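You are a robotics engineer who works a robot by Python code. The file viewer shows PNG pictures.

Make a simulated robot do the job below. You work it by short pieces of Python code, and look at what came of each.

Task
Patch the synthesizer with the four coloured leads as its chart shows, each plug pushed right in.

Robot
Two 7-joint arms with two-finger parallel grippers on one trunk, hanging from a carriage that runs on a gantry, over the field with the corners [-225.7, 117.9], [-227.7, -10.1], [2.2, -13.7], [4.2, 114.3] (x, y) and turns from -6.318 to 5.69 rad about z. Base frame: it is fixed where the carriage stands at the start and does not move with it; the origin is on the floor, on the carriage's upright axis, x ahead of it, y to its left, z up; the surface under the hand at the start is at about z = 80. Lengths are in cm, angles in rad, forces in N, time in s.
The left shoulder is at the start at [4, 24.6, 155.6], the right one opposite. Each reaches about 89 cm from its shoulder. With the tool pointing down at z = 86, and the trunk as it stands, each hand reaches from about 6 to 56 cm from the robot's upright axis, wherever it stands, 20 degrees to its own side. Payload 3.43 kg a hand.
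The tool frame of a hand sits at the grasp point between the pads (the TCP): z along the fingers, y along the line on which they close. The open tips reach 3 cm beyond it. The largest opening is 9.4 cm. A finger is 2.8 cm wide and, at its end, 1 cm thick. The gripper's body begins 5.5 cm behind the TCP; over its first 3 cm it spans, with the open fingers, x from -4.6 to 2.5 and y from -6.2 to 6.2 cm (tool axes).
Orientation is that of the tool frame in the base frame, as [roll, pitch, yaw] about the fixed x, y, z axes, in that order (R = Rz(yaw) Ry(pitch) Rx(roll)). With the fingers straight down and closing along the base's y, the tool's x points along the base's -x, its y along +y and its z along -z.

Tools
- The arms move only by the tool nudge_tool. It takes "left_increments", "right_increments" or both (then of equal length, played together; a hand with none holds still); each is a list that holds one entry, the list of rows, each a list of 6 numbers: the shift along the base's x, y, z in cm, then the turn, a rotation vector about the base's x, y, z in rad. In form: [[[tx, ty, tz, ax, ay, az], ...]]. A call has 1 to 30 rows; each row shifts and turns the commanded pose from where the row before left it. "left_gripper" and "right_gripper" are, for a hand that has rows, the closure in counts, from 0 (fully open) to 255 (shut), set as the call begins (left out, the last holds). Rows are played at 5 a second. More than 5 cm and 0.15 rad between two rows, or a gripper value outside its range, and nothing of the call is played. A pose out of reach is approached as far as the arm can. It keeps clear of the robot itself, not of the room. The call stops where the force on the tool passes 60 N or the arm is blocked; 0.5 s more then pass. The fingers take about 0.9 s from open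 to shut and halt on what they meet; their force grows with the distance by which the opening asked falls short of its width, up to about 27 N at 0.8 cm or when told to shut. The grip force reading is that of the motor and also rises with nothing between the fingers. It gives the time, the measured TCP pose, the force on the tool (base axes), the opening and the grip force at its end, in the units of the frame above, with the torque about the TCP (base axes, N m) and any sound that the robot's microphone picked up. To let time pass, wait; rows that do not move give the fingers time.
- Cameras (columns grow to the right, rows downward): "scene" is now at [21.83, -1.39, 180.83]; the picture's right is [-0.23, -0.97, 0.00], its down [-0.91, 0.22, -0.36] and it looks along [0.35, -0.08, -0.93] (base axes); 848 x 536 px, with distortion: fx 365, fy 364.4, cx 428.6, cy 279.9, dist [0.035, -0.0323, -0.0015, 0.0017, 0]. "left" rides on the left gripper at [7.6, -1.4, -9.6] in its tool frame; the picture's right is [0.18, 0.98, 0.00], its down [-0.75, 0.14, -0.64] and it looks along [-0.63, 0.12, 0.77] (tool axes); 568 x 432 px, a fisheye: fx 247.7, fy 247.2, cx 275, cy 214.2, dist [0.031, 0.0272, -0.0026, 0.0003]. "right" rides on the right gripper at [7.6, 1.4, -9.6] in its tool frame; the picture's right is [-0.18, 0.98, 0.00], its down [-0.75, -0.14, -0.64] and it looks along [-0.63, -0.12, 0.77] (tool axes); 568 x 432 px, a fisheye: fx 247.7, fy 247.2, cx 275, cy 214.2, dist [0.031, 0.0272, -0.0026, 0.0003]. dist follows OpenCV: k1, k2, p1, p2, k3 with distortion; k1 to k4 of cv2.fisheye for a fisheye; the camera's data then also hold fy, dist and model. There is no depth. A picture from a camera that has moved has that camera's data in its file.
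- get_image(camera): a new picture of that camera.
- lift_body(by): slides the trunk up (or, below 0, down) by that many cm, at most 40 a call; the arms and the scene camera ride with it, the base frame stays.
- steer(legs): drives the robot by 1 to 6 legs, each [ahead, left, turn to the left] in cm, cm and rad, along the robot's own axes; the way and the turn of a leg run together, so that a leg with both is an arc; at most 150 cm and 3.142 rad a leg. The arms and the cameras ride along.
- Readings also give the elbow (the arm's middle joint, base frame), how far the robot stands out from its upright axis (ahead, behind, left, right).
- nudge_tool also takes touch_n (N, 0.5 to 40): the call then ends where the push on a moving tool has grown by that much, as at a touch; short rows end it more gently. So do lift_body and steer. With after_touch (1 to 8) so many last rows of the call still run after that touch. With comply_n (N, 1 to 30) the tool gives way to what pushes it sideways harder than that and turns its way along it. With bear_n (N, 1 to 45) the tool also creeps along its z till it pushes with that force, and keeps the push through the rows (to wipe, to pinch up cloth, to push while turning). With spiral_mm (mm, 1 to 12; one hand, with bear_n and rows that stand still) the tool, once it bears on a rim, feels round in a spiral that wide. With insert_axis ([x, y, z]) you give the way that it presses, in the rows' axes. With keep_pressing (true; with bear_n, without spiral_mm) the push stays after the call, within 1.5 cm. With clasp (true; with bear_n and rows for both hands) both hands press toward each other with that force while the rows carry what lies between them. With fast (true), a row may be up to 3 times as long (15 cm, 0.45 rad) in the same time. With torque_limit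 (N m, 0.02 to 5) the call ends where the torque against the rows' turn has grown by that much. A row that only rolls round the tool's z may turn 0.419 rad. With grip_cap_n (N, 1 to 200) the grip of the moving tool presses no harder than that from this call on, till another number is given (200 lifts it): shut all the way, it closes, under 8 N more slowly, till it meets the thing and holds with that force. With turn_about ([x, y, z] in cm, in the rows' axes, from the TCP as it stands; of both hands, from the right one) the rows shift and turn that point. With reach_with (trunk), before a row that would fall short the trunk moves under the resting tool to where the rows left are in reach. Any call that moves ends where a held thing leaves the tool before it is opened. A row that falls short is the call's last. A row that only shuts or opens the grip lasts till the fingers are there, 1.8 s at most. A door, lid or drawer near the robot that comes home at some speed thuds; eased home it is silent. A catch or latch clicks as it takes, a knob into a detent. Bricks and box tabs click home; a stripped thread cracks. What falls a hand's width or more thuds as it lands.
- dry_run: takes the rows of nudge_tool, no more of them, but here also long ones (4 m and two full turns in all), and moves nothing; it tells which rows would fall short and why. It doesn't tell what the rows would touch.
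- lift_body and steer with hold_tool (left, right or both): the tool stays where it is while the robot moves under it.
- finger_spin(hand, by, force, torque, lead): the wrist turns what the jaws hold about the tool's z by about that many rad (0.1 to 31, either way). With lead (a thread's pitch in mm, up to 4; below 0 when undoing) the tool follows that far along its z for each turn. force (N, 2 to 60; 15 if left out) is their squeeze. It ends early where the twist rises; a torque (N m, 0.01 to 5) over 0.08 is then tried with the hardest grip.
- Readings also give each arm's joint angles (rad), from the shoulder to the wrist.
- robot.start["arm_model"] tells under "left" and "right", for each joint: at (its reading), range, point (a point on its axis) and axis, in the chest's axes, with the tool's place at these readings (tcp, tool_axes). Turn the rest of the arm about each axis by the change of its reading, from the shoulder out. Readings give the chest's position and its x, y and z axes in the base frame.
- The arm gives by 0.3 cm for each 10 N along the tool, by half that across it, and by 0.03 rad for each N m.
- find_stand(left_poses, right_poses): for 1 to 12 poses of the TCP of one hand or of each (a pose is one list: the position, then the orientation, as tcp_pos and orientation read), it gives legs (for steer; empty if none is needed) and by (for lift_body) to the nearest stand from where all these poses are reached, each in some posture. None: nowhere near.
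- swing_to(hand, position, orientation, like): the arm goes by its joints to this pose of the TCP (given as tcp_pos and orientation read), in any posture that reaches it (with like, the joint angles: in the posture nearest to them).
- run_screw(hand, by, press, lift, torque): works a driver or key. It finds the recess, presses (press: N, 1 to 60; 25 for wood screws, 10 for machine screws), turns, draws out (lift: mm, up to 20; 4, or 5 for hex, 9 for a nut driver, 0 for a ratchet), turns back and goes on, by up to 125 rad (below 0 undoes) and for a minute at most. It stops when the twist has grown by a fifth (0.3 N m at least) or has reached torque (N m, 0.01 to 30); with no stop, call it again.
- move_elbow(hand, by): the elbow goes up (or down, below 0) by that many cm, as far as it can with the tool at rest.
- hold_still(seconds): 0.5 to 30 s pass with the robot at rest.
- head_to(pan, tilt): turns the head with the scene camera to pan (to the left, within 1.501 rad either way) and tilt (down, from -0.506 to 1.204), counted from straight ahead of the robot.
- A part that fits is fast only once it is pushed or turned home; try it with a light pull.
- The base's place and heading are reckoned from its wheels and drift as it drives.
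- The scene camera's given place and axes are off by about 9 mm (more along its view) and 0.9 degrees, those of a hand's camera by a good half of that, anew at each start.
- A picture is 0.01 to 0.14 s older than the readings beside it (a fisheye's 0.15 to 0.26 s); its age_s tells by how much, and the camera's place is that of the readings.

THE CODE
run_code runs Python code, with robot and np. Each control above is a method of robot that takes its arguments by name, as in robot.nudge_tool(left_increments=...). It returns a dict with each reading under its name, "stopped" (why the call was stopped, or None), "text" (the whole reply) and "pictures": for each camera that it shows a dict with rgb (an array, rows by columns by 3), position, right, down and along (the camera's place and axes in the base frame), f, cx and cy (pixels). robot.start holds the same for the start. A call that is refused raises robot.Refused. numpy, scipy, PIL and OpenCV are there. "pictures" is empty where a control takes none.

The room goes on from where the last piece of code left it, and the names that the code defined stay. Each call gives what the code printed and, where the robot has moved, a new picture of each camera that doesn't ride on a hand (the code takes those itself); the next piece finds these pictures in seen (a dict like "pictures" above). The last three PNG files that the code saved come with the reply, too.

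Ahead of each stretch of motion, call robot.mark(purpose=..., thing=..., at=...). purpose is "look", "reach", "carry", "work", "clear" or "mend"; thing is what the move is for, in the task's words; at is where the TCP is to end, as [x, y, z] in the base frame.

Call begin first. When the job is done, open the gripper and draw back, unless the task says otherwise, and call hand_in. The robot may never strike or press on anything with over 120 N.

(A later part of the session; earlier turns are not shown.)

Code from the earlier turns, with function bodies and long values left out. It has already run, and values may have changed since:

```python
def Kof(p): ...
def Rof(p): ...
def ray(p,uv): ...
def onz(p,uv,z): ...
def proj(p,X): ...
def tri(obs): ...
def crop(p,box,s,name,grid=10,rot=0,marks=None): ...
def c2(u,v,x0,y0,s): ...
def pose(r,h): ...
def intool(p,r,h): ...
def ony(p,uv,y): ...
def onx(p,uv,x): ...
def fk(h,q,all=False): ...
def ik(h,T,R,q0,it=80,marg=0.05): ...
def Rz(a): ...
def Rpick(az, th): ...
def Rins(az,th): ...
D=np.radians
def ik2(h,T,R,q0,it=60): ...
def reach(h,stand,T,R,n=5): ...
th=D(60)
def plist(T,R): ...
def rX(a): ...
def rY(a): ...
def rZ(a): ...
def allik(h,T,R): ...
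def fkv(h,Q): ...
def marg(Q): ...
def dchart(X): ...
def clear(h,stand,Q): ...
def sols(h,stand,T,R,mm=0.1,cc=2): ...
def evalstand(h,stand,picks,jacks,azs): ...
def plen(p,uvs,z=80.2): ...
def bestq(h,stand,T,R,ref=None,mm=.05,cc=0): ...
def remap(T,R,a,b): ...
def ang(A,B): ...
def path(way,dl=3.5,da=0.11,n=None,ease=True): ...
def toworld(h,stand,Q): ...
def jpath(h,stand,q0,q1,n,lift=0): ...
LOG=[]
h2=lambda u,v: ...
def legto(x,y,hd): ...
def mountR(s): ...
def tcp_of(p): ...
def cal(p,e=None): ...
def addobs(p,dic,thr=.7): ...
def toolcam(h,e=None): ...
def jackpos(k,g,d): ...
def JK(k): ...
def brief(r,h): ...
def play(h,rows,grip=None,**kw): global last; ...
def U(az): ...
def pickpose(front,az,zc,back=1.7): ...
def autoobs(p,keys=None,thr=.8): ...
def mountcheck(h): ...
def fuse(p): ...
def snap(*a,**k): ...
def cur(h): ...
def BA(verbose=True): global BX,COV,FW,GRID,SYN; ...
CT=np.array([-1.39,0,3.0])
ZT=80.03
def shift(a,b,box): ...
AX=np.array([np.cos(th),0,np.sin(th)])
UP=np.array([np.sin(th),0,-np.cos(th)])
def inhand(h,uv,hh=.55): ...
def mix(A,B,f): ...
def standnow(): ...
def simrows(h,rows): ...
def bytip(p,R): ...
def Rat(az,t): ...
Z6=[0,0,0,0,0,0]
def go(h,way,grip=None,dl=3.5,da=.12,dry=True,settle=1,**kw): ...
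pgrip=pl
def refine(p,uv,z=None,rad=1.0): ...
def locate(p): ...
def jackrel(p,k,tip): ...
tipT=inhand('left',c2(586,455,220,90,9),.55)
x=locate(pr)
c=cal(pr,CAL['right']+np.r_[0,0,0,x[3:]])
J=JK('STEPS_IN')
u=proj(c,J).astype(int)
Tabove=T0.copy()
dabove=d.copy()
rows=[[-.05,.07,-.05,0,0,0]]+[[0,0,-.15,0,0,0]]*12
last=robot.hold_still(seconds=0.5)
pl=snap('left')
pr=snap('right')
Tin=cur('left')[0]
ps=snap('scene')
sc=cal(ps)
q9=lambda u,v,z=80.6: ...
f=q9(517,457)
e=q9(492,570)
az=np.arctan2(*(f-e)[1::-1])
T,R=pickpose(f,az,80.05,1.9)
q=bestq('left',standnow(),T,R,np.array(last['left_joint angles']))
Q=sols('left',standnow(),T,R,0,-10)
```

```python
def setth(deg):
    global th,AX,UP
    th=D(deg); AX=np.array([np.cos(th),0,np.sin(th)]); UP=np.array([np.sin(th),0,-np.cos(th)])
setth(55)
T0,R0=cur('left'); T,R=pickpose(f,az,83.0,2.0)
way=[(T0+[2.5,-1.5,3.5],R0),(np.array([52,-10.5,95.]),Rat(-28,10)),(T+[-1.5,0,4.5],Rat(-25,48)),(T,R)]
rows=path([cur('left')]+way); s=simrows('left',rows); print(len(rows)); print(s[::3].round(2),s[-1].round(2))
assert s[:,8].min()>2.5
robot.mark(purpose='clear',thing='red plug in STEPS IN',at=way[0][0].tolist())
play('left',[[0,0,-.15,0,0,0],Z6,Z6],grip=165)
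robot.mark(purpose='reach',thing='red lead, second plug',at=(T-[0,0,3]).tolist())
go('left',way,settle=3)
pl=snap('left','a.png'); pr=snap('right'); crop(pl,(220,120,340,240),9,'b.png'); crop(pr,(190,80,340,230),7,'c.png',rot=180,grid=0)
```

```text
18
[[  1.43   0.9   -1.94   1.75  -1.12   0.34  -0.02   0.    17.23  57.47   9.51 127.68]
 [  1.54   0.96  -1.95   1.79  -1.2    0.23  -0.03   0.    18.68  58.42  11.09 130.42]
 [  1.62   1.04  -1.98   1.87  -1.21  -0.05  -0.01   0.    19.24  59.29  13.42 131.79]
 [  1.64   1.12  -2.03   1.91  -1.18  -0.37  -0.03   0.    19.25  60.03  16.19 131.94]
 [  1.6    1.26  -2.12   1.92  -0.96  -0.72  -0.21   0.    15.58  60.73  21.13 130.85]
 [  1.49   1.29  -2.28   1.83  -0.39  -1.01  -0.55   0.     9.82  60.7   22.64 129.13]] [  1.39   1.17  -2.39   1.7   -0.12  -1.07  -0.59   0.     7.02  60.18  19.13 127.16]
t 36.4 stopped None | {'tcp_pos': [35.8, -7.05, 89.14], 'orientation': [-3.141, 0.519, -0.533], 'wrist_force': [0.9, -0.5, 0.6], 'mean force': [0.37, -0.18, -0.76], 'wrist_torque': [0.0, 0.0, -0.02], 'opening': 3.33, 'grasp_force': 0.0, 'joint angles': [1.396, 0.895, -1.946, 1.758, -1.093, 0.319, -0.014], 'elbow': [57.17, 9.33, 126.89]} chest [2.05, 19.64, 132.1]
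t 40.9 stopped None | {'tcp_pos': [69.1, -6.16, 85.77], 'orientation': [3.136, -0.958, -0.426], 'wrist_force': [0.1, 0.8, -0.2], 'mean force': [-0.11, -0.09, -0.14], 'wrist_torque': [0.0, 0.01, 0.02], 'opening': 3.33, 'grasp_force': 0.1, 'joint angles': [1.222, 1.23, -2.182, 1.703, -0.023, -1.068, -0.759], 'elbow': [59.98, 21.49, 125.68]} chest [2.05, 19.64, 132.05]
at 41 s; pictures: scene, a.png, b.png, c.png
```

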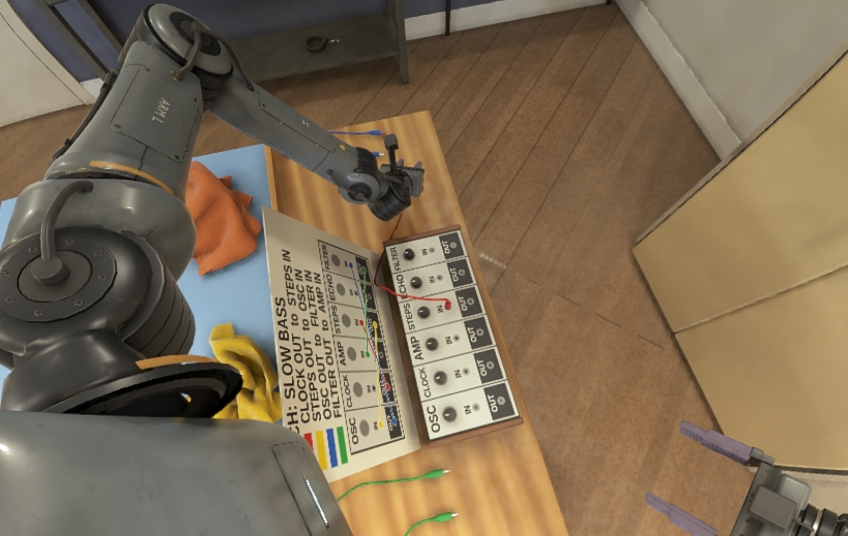

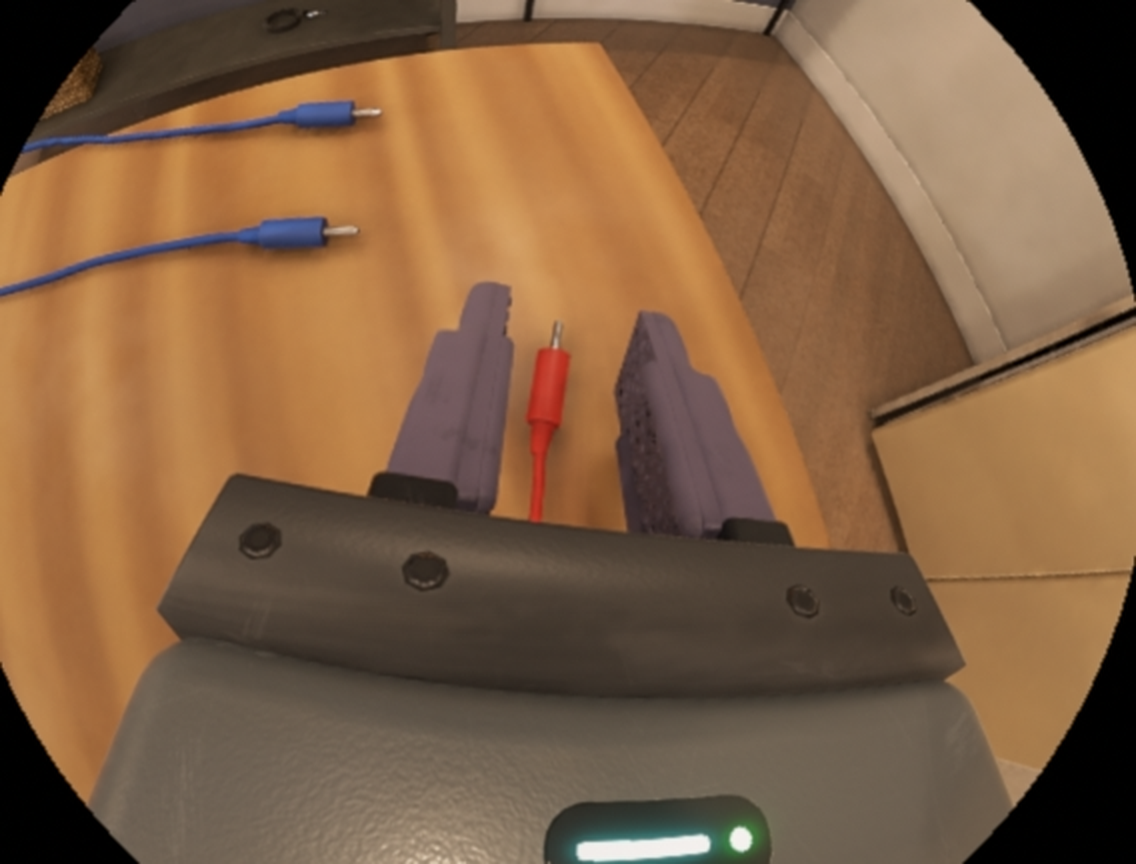

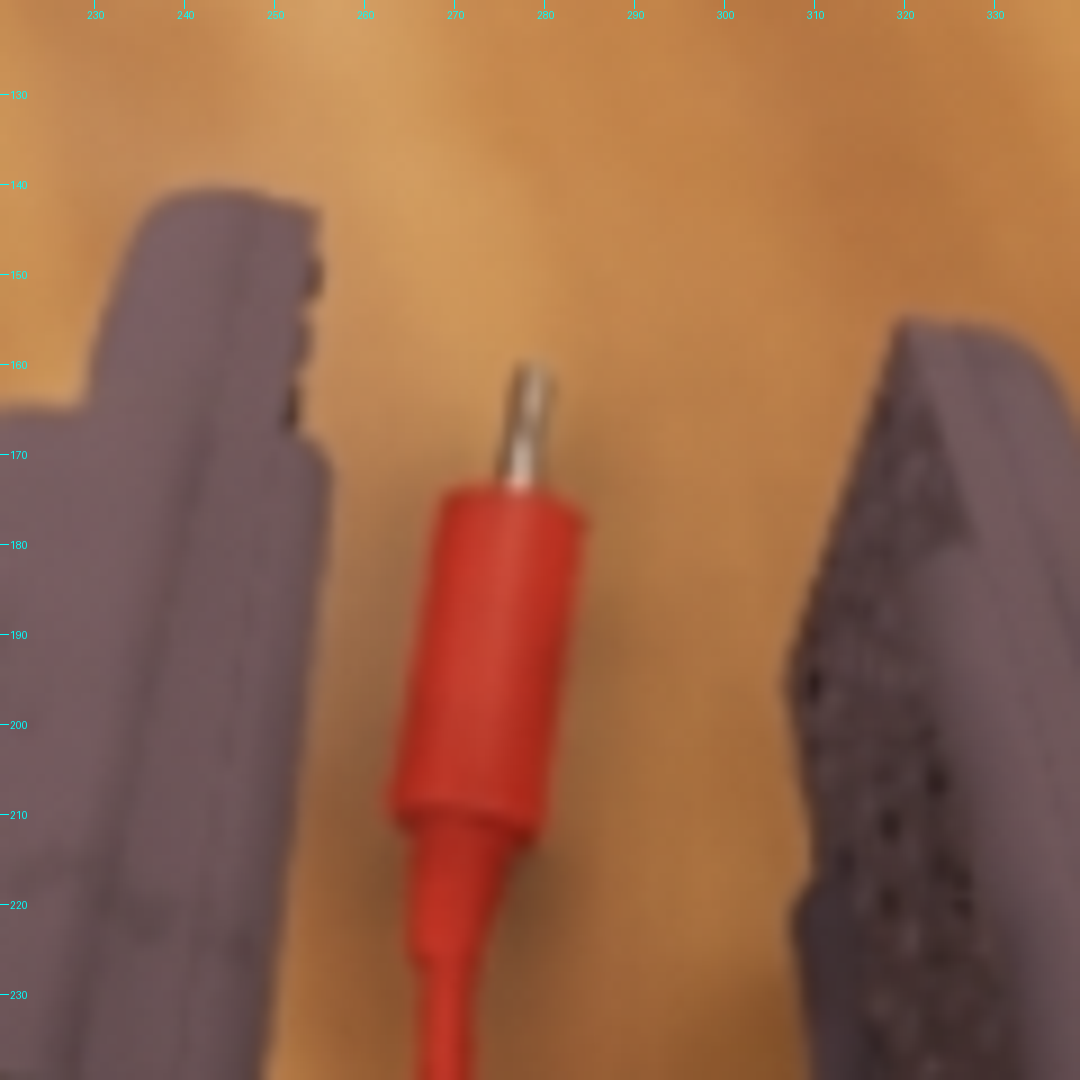

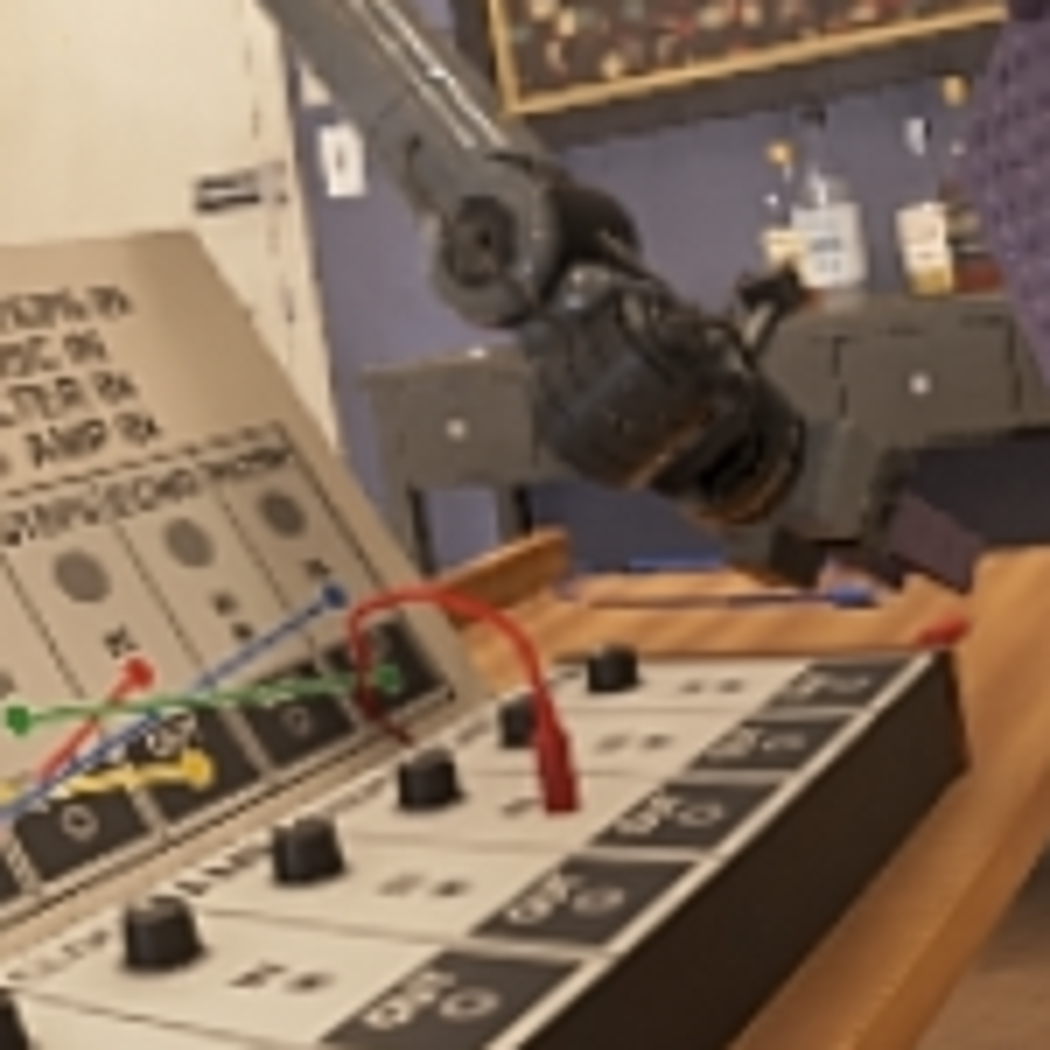

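```python
def measure(p,tip,front,rear,box=(220,120,9)):
    c=cal(p); t,f,e=[onz(c,c2(*u,*box),ZT+.58) for u in (tip,front,rear)]; az=np.arctan2(*(t-e)[1::-1])
    print('front',f,'az',np.degrees(az).round(1),'barrel',np.linalg.norm(f-e).round(2),'pin',np.linalg.norm(t-f).round(2)); return f,az
def grasp(h,f,az,back):
    global pgrip
    T,R=pickpose(f,az,ZT+.35,back)
    rows=path([cur(h),(T,R)],n=5,ease=False).tolist()+[[0,0,-.1,0,0,0]]*9
    r=play(h,rows,touch_n=3); T,R=cur(h); C=T+R@CT; print('corner',C)
    assert r['stopped'] and abs(C[2]-ZT)<.25
    play(h,[Z6],grip=255); pgrip=snap(h)
    T,R=cur(h); print('corner',T+R@CT,'tilt',np.degrees(np.arccos(-R[2,2])))
f,az=measure(pl,(537,360),(514,508),(466,817))
b1f,b1az=measure(pl,(359,230),(325,232),(262,234),(0,0,2)); b2f,b2az=measure(pl,(382,112),(353,113),(298,116),(0,0,2))
grasp('left',f,az,1.95)
crop(pgrip,(220,110,340,230),9,'b.png')
```

```text
front [72.39  -7.789 80.61 ] az -26.5 barrel 2.57 pin 1.34
front [79.785 -0.7   80.61 ] az -106.2 barrel 2.7 pin 1.38
front [86.587 -2.643 80.61 ] az -105.7 barrel 2.67 pin 1.37
t 43.7 stopped stopped in row 11 (left hand): the force on the tool changed by as much as was asked; the commanded pose now lies on the row's line, as far along as the tool got | {'tcp_pos': [69.04, -6.23, 82.93], 'orientation': [3.134, -0.958, -0.449], 'wrist_force': [-0.6, -0.1, 0.9], 'wrist_torque': [0.02, 0.01, 0.02], 'opening': 3.33, 'grasp_force': 0.1, 'joint angles': [1.119, 1.176, -2.154, 1.616, 0.084, -1.03, -0.812], 'elbow': [59.69, 20.37, 123.88]} chest [2.05, 19.64, 132.12]
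   >> stopped in row 11 (left hand): the force on the tool changed by as much as was asked; the commanded pose now lies on the row's line, as far along as the tool got
corner [70.641 -6.987 80.134]
t 44.5 stopped None | {'tcp_pos': [69.3, -6.23, 82.87], 'orientation': [3.132, -0.958, -0.449], 'wrist_force': [0.5, -0.4, 0.2], 'mean force': [0.08, 0.17, 0.52], 'wrist_torque': [-0.04, -0.02, -0.01], 'opening': 1.09, 'grasp_force': 27.0, 'joint angles': [1.119, 1.176, -2.154, 1.613, 0.084, -1.028, -0.812], 'elbow': [59.69, 20.37, 123.88]} chest [2.05, 19.64, 132.12]
corner [70.847 -6.999 80.019] tilt 54.92492881655312
at 45 s; pictures: scene, b.png
```

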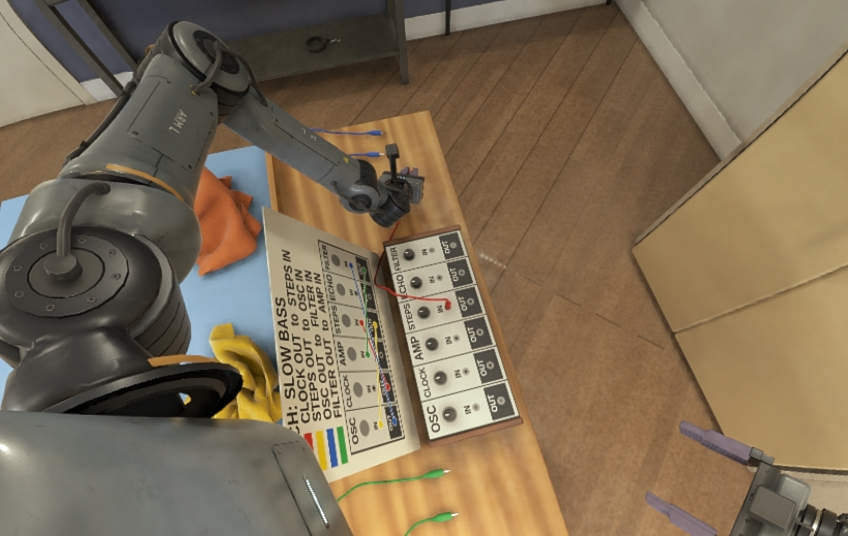

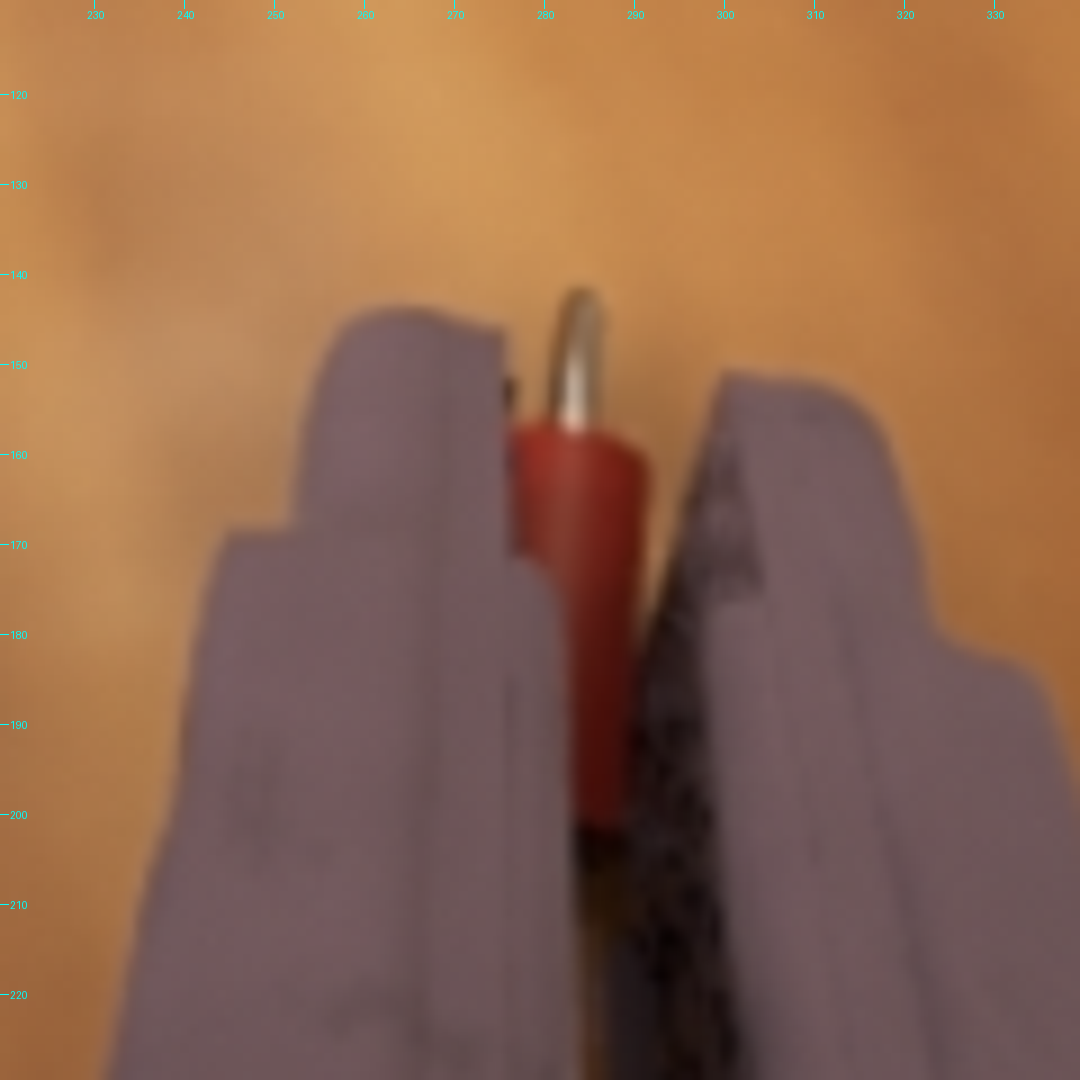

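```python
tipT=inhand('left',c2(584,285,220,110,9),.55); print(tipT,(tipT-CT)@AX)
T0,R0=cur('left'); tip0=T0+R0@tipT; J=JK('CLOCK_OUT'); RI=Rins(D(-50),th)
way=[bytip(tip0+[0,0,5],Rat(-26,50)),bytip([60,-5,95],Rat(-28,10)),bytip([40,-2,99],Rat(-35,-22)),bytip([25,-3,97],Rat(-45,-35)),bytip(J+[0,0.5,5],RI),bytip(J+[0,0,1.0],RI)]
rows=path([cur('left')]+way); s=simrows('left',rows); print(len(rows)); print(s[::3].round(2),s[-1].round(2))
print(robot.dry_run(left_increments=[path([cur('left')]+way,n=28).tolist()+[[0,0,-3,0,0,0]]])['text'])
```

```text
[ 0.826 -0.008  5.206] 3.0786728818498825
25
[[  1.14   1.22  -2.12   1.65   0.02  -1.01  -0.81   0.     5.79  59.85  21.5  124.77]
 [  1.28   1.4   -1.89   1.83  -0.61  -0.83  -0.6    0.    11.25  60.45  25.96 128.7 ]
 [  1.43   1.43  -1.74   1.93  -1.14  -0.53  -0.35   0.    16.33  60.55  26.38 130.45]
 [  1.51   1.38  -1.67   1.98  -1.41  -0.19  -0.23   0.    18.9   60.68  24.77 131.29]
 [  1.81   1.27  -1.93   2.07  -1.45   0.17  -0.09   0.    20.36  60.58  21.22 134.07]
 [  1.75   1.11  -1.9    2.13  -1.37   0.41   0.05   0.    20.41  59.77  15.85 134.27]
 [  1.64   0.85  -1.87   2.1   -1.24   0.49   0.17   0.    20.15  56.7    7.46 132.81]
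 [  1.55   0.55  -1.9    1.8   -1.2    0.51   0.07   0.    17.94  50.68  -0.57 130.36]
 [  1.46   0.43  -1.98   1.58  -1.15   0.5   -0.05   0.    16.52  47.53  -2.95 127.21]] [  1.46   0.43  -1.98   1.58  -1.15   0.5   -0.05   0.    16.52  47.53  -2.95 127.21]
every row is in reach
at 45 s; pictures: scene
```

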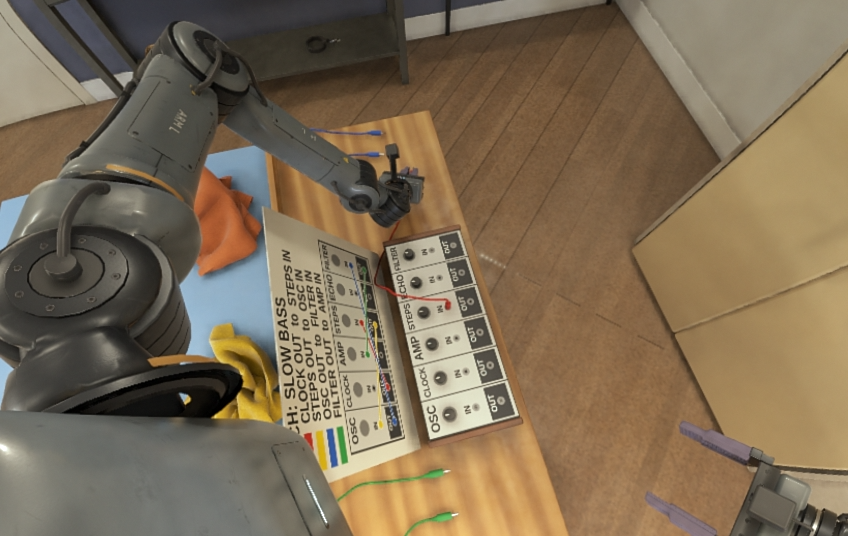

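```python
print('front edge',(inhand('left',c2(575,430,220,110,9),1.15)-CT)@AX,'other corner',2.76*np.cos(th))
setth(60); print('first plug: front edge',(inhand('left',c2(572,582,220,90,9),1.15)-CT)@AX,'tip',(inhand('left',c2(586,455,220,90,9),.55)-CT)@AX,'other corner',2.76*np.cos(th)); setth(55)
p=LOG[20]; print(p['cam'],p['r']['time_s'])
autoobs(p,['STEPS_OUT','ECHO_IN','ECHO_OUT','AMP_OUT','CLOCK_OUT','OSC_OUT'])
print('seated: jack - tip',jackrel(p,'STEPS_IN',np.array([0.745,0.036,5.598])))
```

```text
front edge 1.5964930619393167 other corner 1.5830709643288874
first plug: front edge 1.79441546116837 tip 3.3172591290067794 other corner 1.3800000000000001
left 33.0
20 STEPS_OUT [363.7 152.7] [1.7 0. ] 0.97  | 20 ECHO_IN [229.7  75.3] [ 0.8 -0.4] 0.97  | 20 ECHO_OUT [351.1  48.9] [ 2.2 -0.6] 0.96  | 20 AMP_OUT [365.9 200.6] [1.  0.1] 0.96  | 20 CLOCK_OUT [366.5 227.1] [0.7 0.4] 0.93  | 20 OSC_OUT [366.6 243. ] [0.6 0.2] 0.95  | 
locate [ 0.041 -0.087  0.056 -0.     0.     0.001] rms 0.13 6
seated: jack - tip [0.031 0.014 1.56 ]
at 45 s; pictures: none, as the robot has not moved
```

```python
robot.mark(purpose='mend',thing='grip on the second red plug',at=(T0-.35*U(az)).tolist())
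play('left',[Z6,Z6,list(-.35*U(az))+[0,0,0]],grip=205)
play('left',[Z6],grip=255); pgrip=snap('left'); T,R=cur('left'); print('corner',T+R@CT)
crop(pgrip,(220,110,340,230),9,'b.png')
```

```text
t 46.1 stopped None | {'tcp_pos': [68.77, -6.09, 82.92], 'orientation': [3.134, -0.958, -0.449], 'wrist_force': [-0.2, 0.1, 0.5], 'wrist_torque': [-0.01, -0.04, -0.01], 'opening': 1.88, 'grasp_force': 0.1, 'joint angles': [1.119, 1.176, -2.155, 1.627, 0.089, -1.04, -0.815], 'elbow': [59.58, 20.64, 123.76]} chest [2.04, 19.64, 132.12]
t 46.9 stopped None | {'tcp_pos': [68.79, -6.08, 82.92], 'orientation': [3.134, -0.958, -0.451], 'wrist_force': [-0.2, -0.4, -0.6], 'mean force': [0.03, -0.26, 0.05], 'wrist_torque': [-0.02, 0.01, -0.03], 'opening': 1.03, 'grasp_force': 26.7, 'joint angles': [1.117, 1.176, -2.155, 1.627, 0.089, -1.04, -0.815], 'elbow': [59.58, 20.64, 123.76]} chest [2.05, 19.64, 132.12]
corner [70.359 -6.899 80.1  ]
at 47 s; pictures: scene, b.png
```

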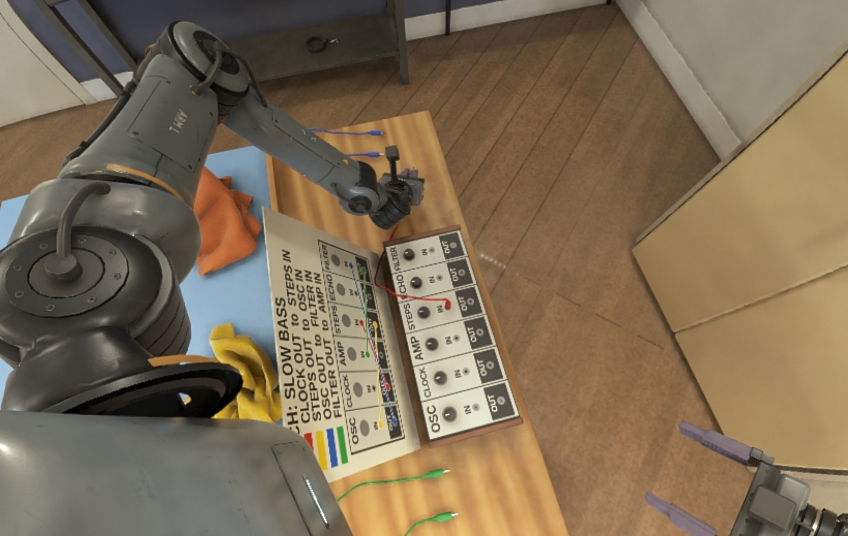

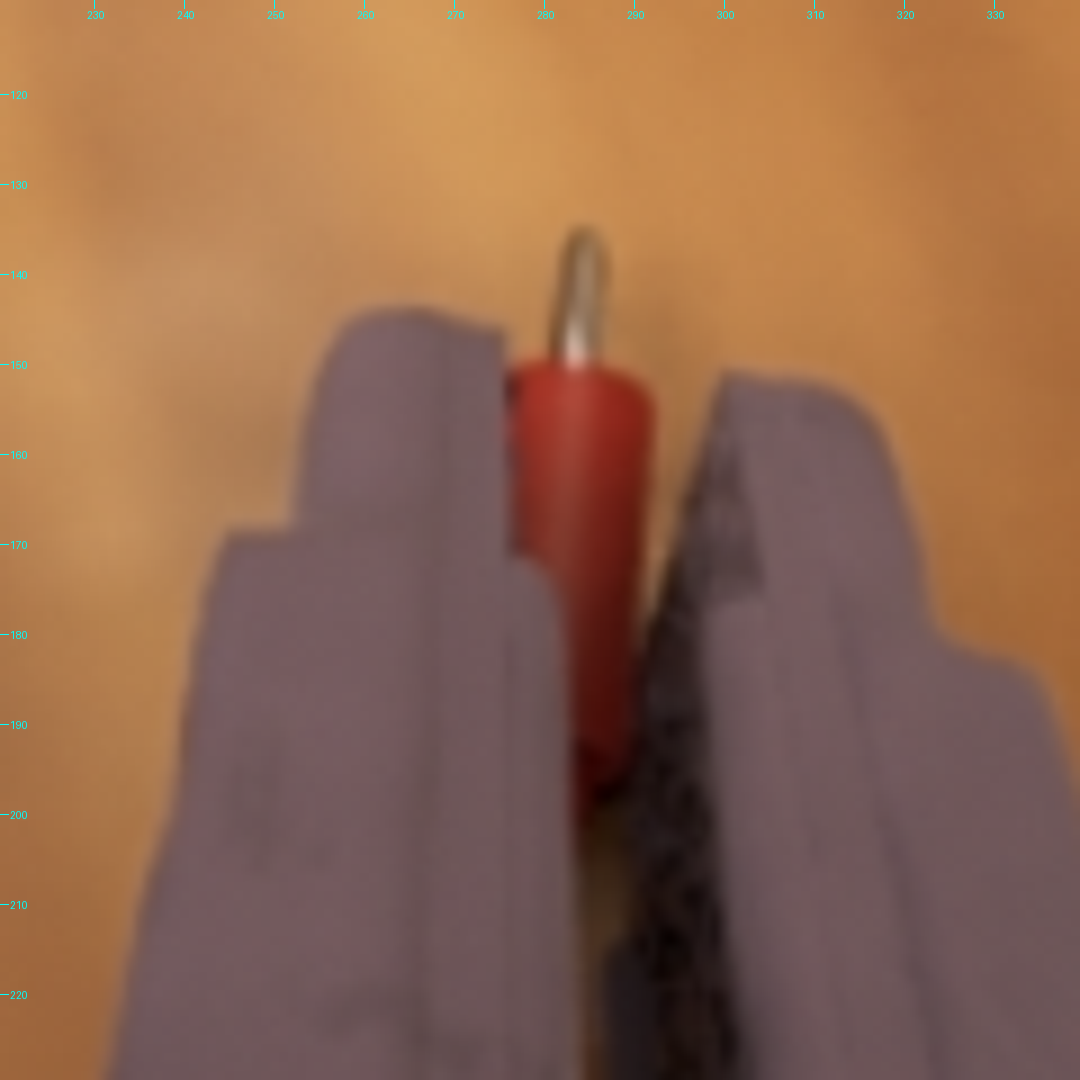

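```python
tipT=inhand('left',c2(587,224,220,110,9),.55); print(tipT,(tipT-CT)@AX)
T0,R0=cur('left'); tip0=T0+R0@tipT
way=[bytip(tip0+[0,0,5],Rat(-26,50)),bytip([60,-5,95],Rat(-28,10)),bytip([40,-2,99],Rat(-35,-22)),bytip([25,-3,97],Rat(-45,-35)),bytip(J+[0,0.5,5],RI),bytip(J+[0,0,1.0],RI)]
robot.mark(purpose='carry',thing='red lead, second plug to CLOCK OUT',at=way[-1][0].tolist())
go('left',way,settle=3)
def view(h,k):
    global ph,po
    o='right' if h=='left' else 'left'; ph=snap(h,'a.png'); po=snap(o); J=JK(k)
    crop(ph,(220,90,340,210),9,'b.png',marks=[proj(cal(ph),J),proj(toolcam(h),tipT)])
    T,R=tcp_of(ph); u=proj(cal(po),J).astype(int); print('by readings',J-(T+R@tipT))
    if 0<u[0]<568 and 0<u[1]<432: crop(po,(u[0]-30,u[1]-15,u[0]+35,u[1]+50),16,'c.png',marks=proj(cal(po),[J,T+R@tipT,T+R@(tipT-1.5*AX),T+R@(tipT-4.2*AX)]))
view('left','CLOCK_OUT')
```

```text
[ 1.118 -0.035  5.623] 3.5871250099972674
t 52.4 stopped None | {'tcp_pos': [22.51, -12.24, 91.66], 'orientation': [3.14, 0.606, -0.876], 'wrist_force': [-0.1, 0.0, -0.2], 'mean force': [0.33, -0.2, -0.56], 'wrist_torque': [0.0, -0.06, -0.02], 'opening': 1.02, 'grasp_force': 27.3, 'joint angles': [1.497, 0.424, -2.025, 1.606, -1.098, 0.524, -0.017], 'elbow': [47.48, -3.22, 128.44]} chest [2.15, 19.58, 132.04]
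by readings [-0.211 -0.007 -0.876]
at 53 s; pictures: scene, a.png, b.png, c.png
```

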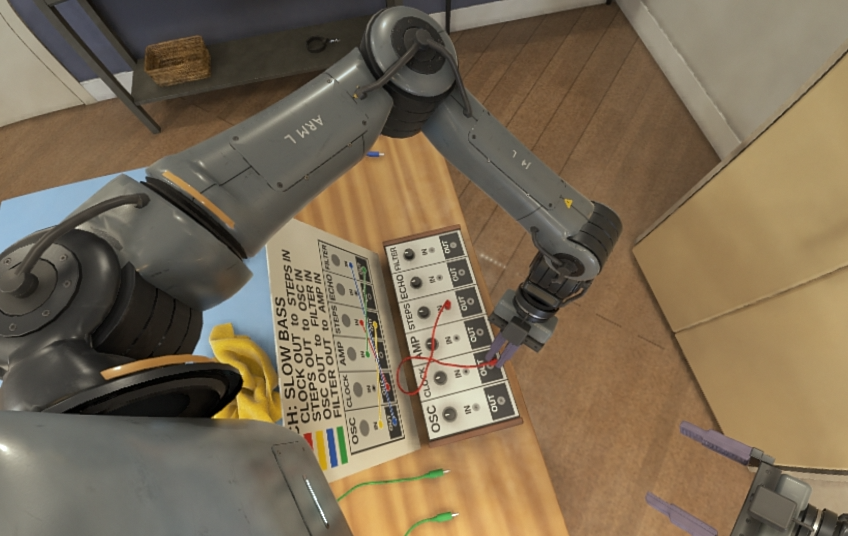

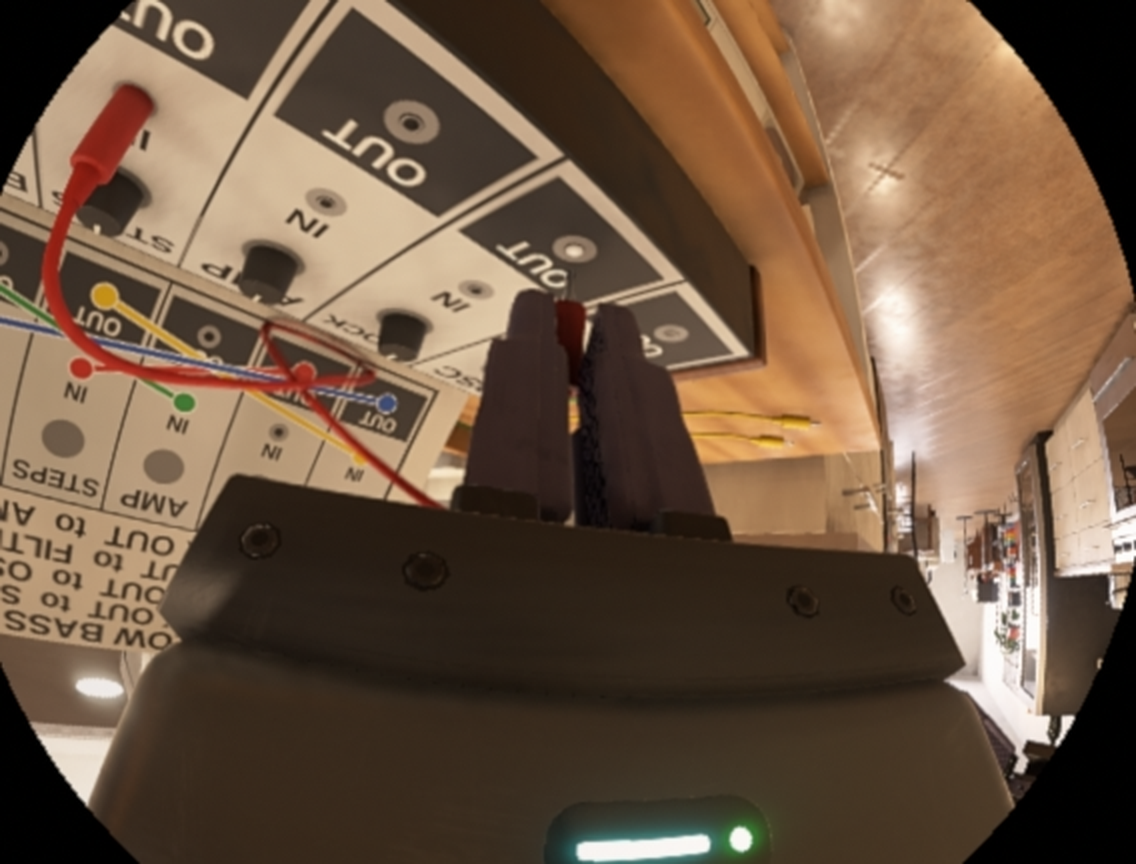

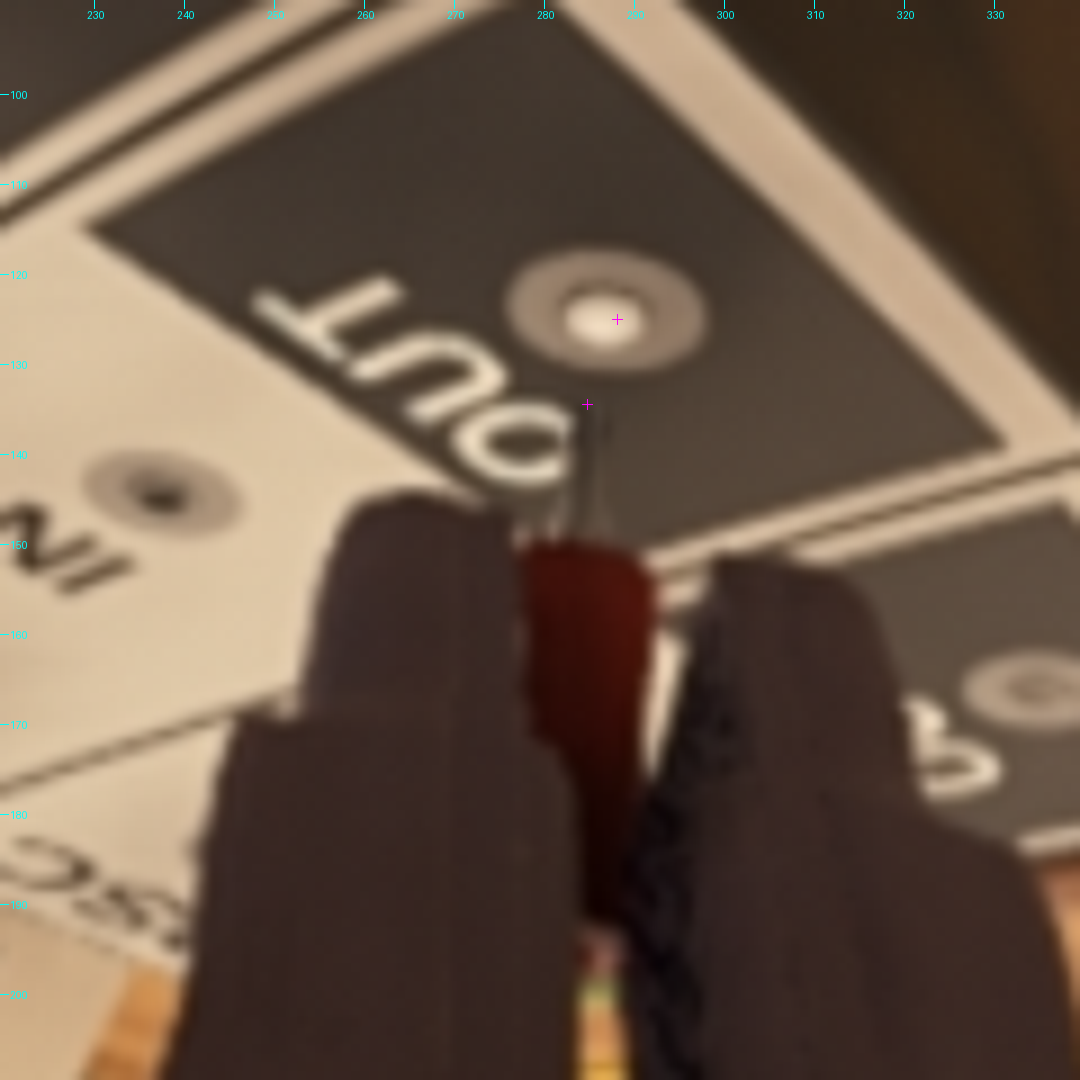

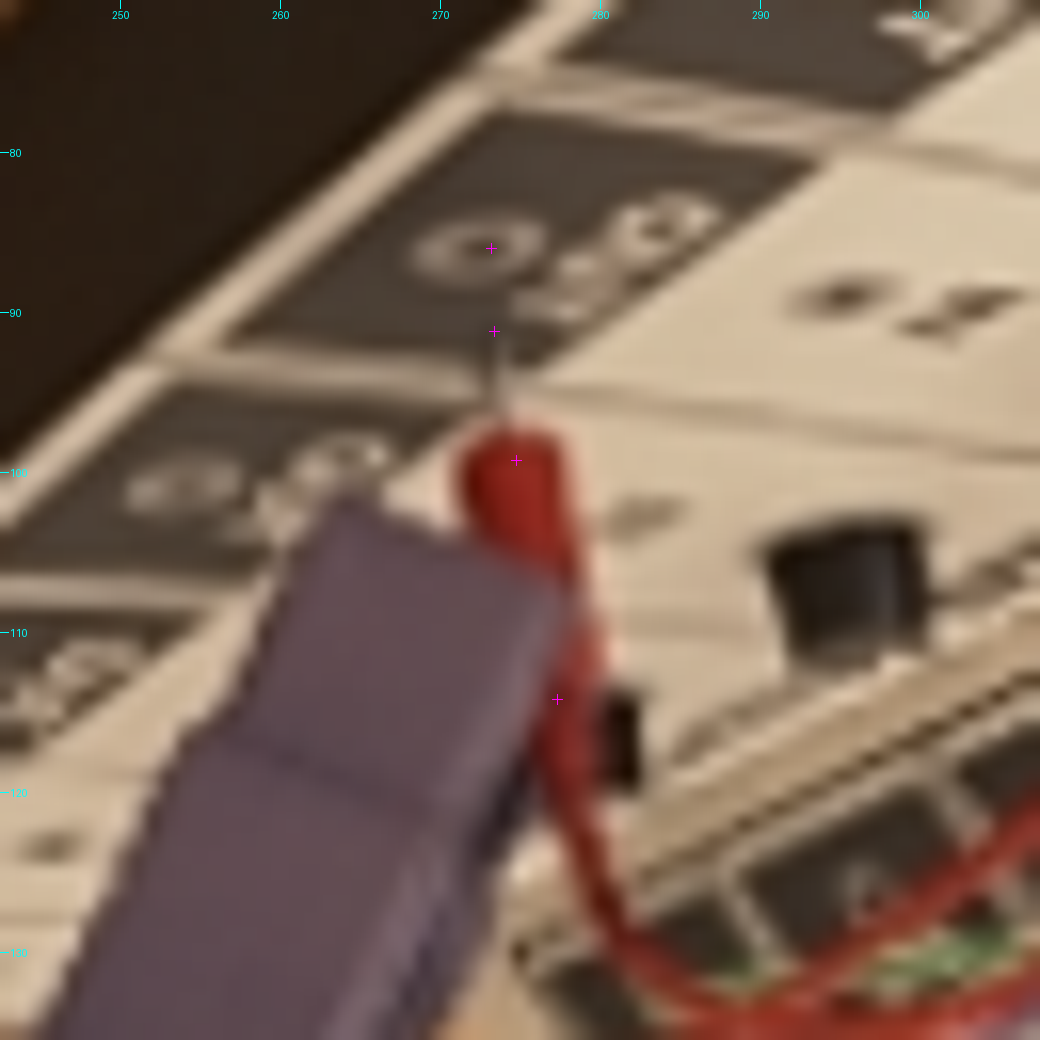

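```python
def insert(h,k,d,thing):
    global Tabove,dabove
    T0,R0=cur(h); Tabove=T0.copy(); dabove=d.copy(); assert np.hypot(d[0],d[1])<.8 and -1.6<d[2]<-.4
    robot.mark(purpose='work',thing=thing,at=(T0+d-[0,0,1.5]).tolist())
    g=d[2]+.25
    rows=[[d[0],d[1],g*.45,0,0,0],[0,0,g*.55,0,0,0]]+[[0,0,-.178,0,0,0]]*13+[Z6]*2
    r=play(h,rows,touch_n=20); print('depth',Tabove+dabove-cur(h)[0]); return r
autoobs(ph,['CLOCK_OUT','CLOCK_IN','AMP_OUT','AMP_IN','OSC_OUT'])
tipT=inhand('left',c2(590,403,220,90,9),.53)
d=jackrel(ph,'CLOCK_OUT',tipT); print(d)
insert('left','CLOCK_OUT',d,'red plug into CLOCK OUT'); view('left','CLOCK_OUT')
```

```text
27 CLOCK_OUT [286.8 124.4] [-1.3 -0.7] 0.98  | 27 CLOCK_IN [237.4 144.4] [-1.4 -0.8] 0.98  | 27 AMP_OUT [205.3  61. ] [-1.8 -1. ] 0.99  | 27 AMP_IN [162.4 100.9] [-1.6 -0.7] 0.99  | 27 OSC_OUT [335.1 166.4] [-0.6 -0.4] 0.96  | 
locate [ 0.11   0.012  0.012 -0.     0.    -0.   ] rms 0.11 5
[-0.067  0.004 -0.842]
t 56.4 stopped None | {'tcp_pos': [22.32, -12.27, 89.2], 'orientation': [-3.14, 0.624, -0.878], 'wrist_force': [2.1, 3.6, 17.1], 'mean force': [0.9, 3.38, 17.0], 'wrist_torque': [0.44, 0.2, -0.09], 'opening': 1.02, 'grasp_force': 26.9, 'joint angles': [1.452, 0.391, -2.046, 1.536, -1.082, 0.531, -0.056], 'elbow': [46.63, -3.59, 126.79]} chest [2.2, 19.58, 132.05]
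   >> heard: snap
depth [ 0.124 -0.007  1.582]
by readings [ 0.048 -0.1    1.536]
at 56 s; pictures: scene, a.png, b.png, c.png
```

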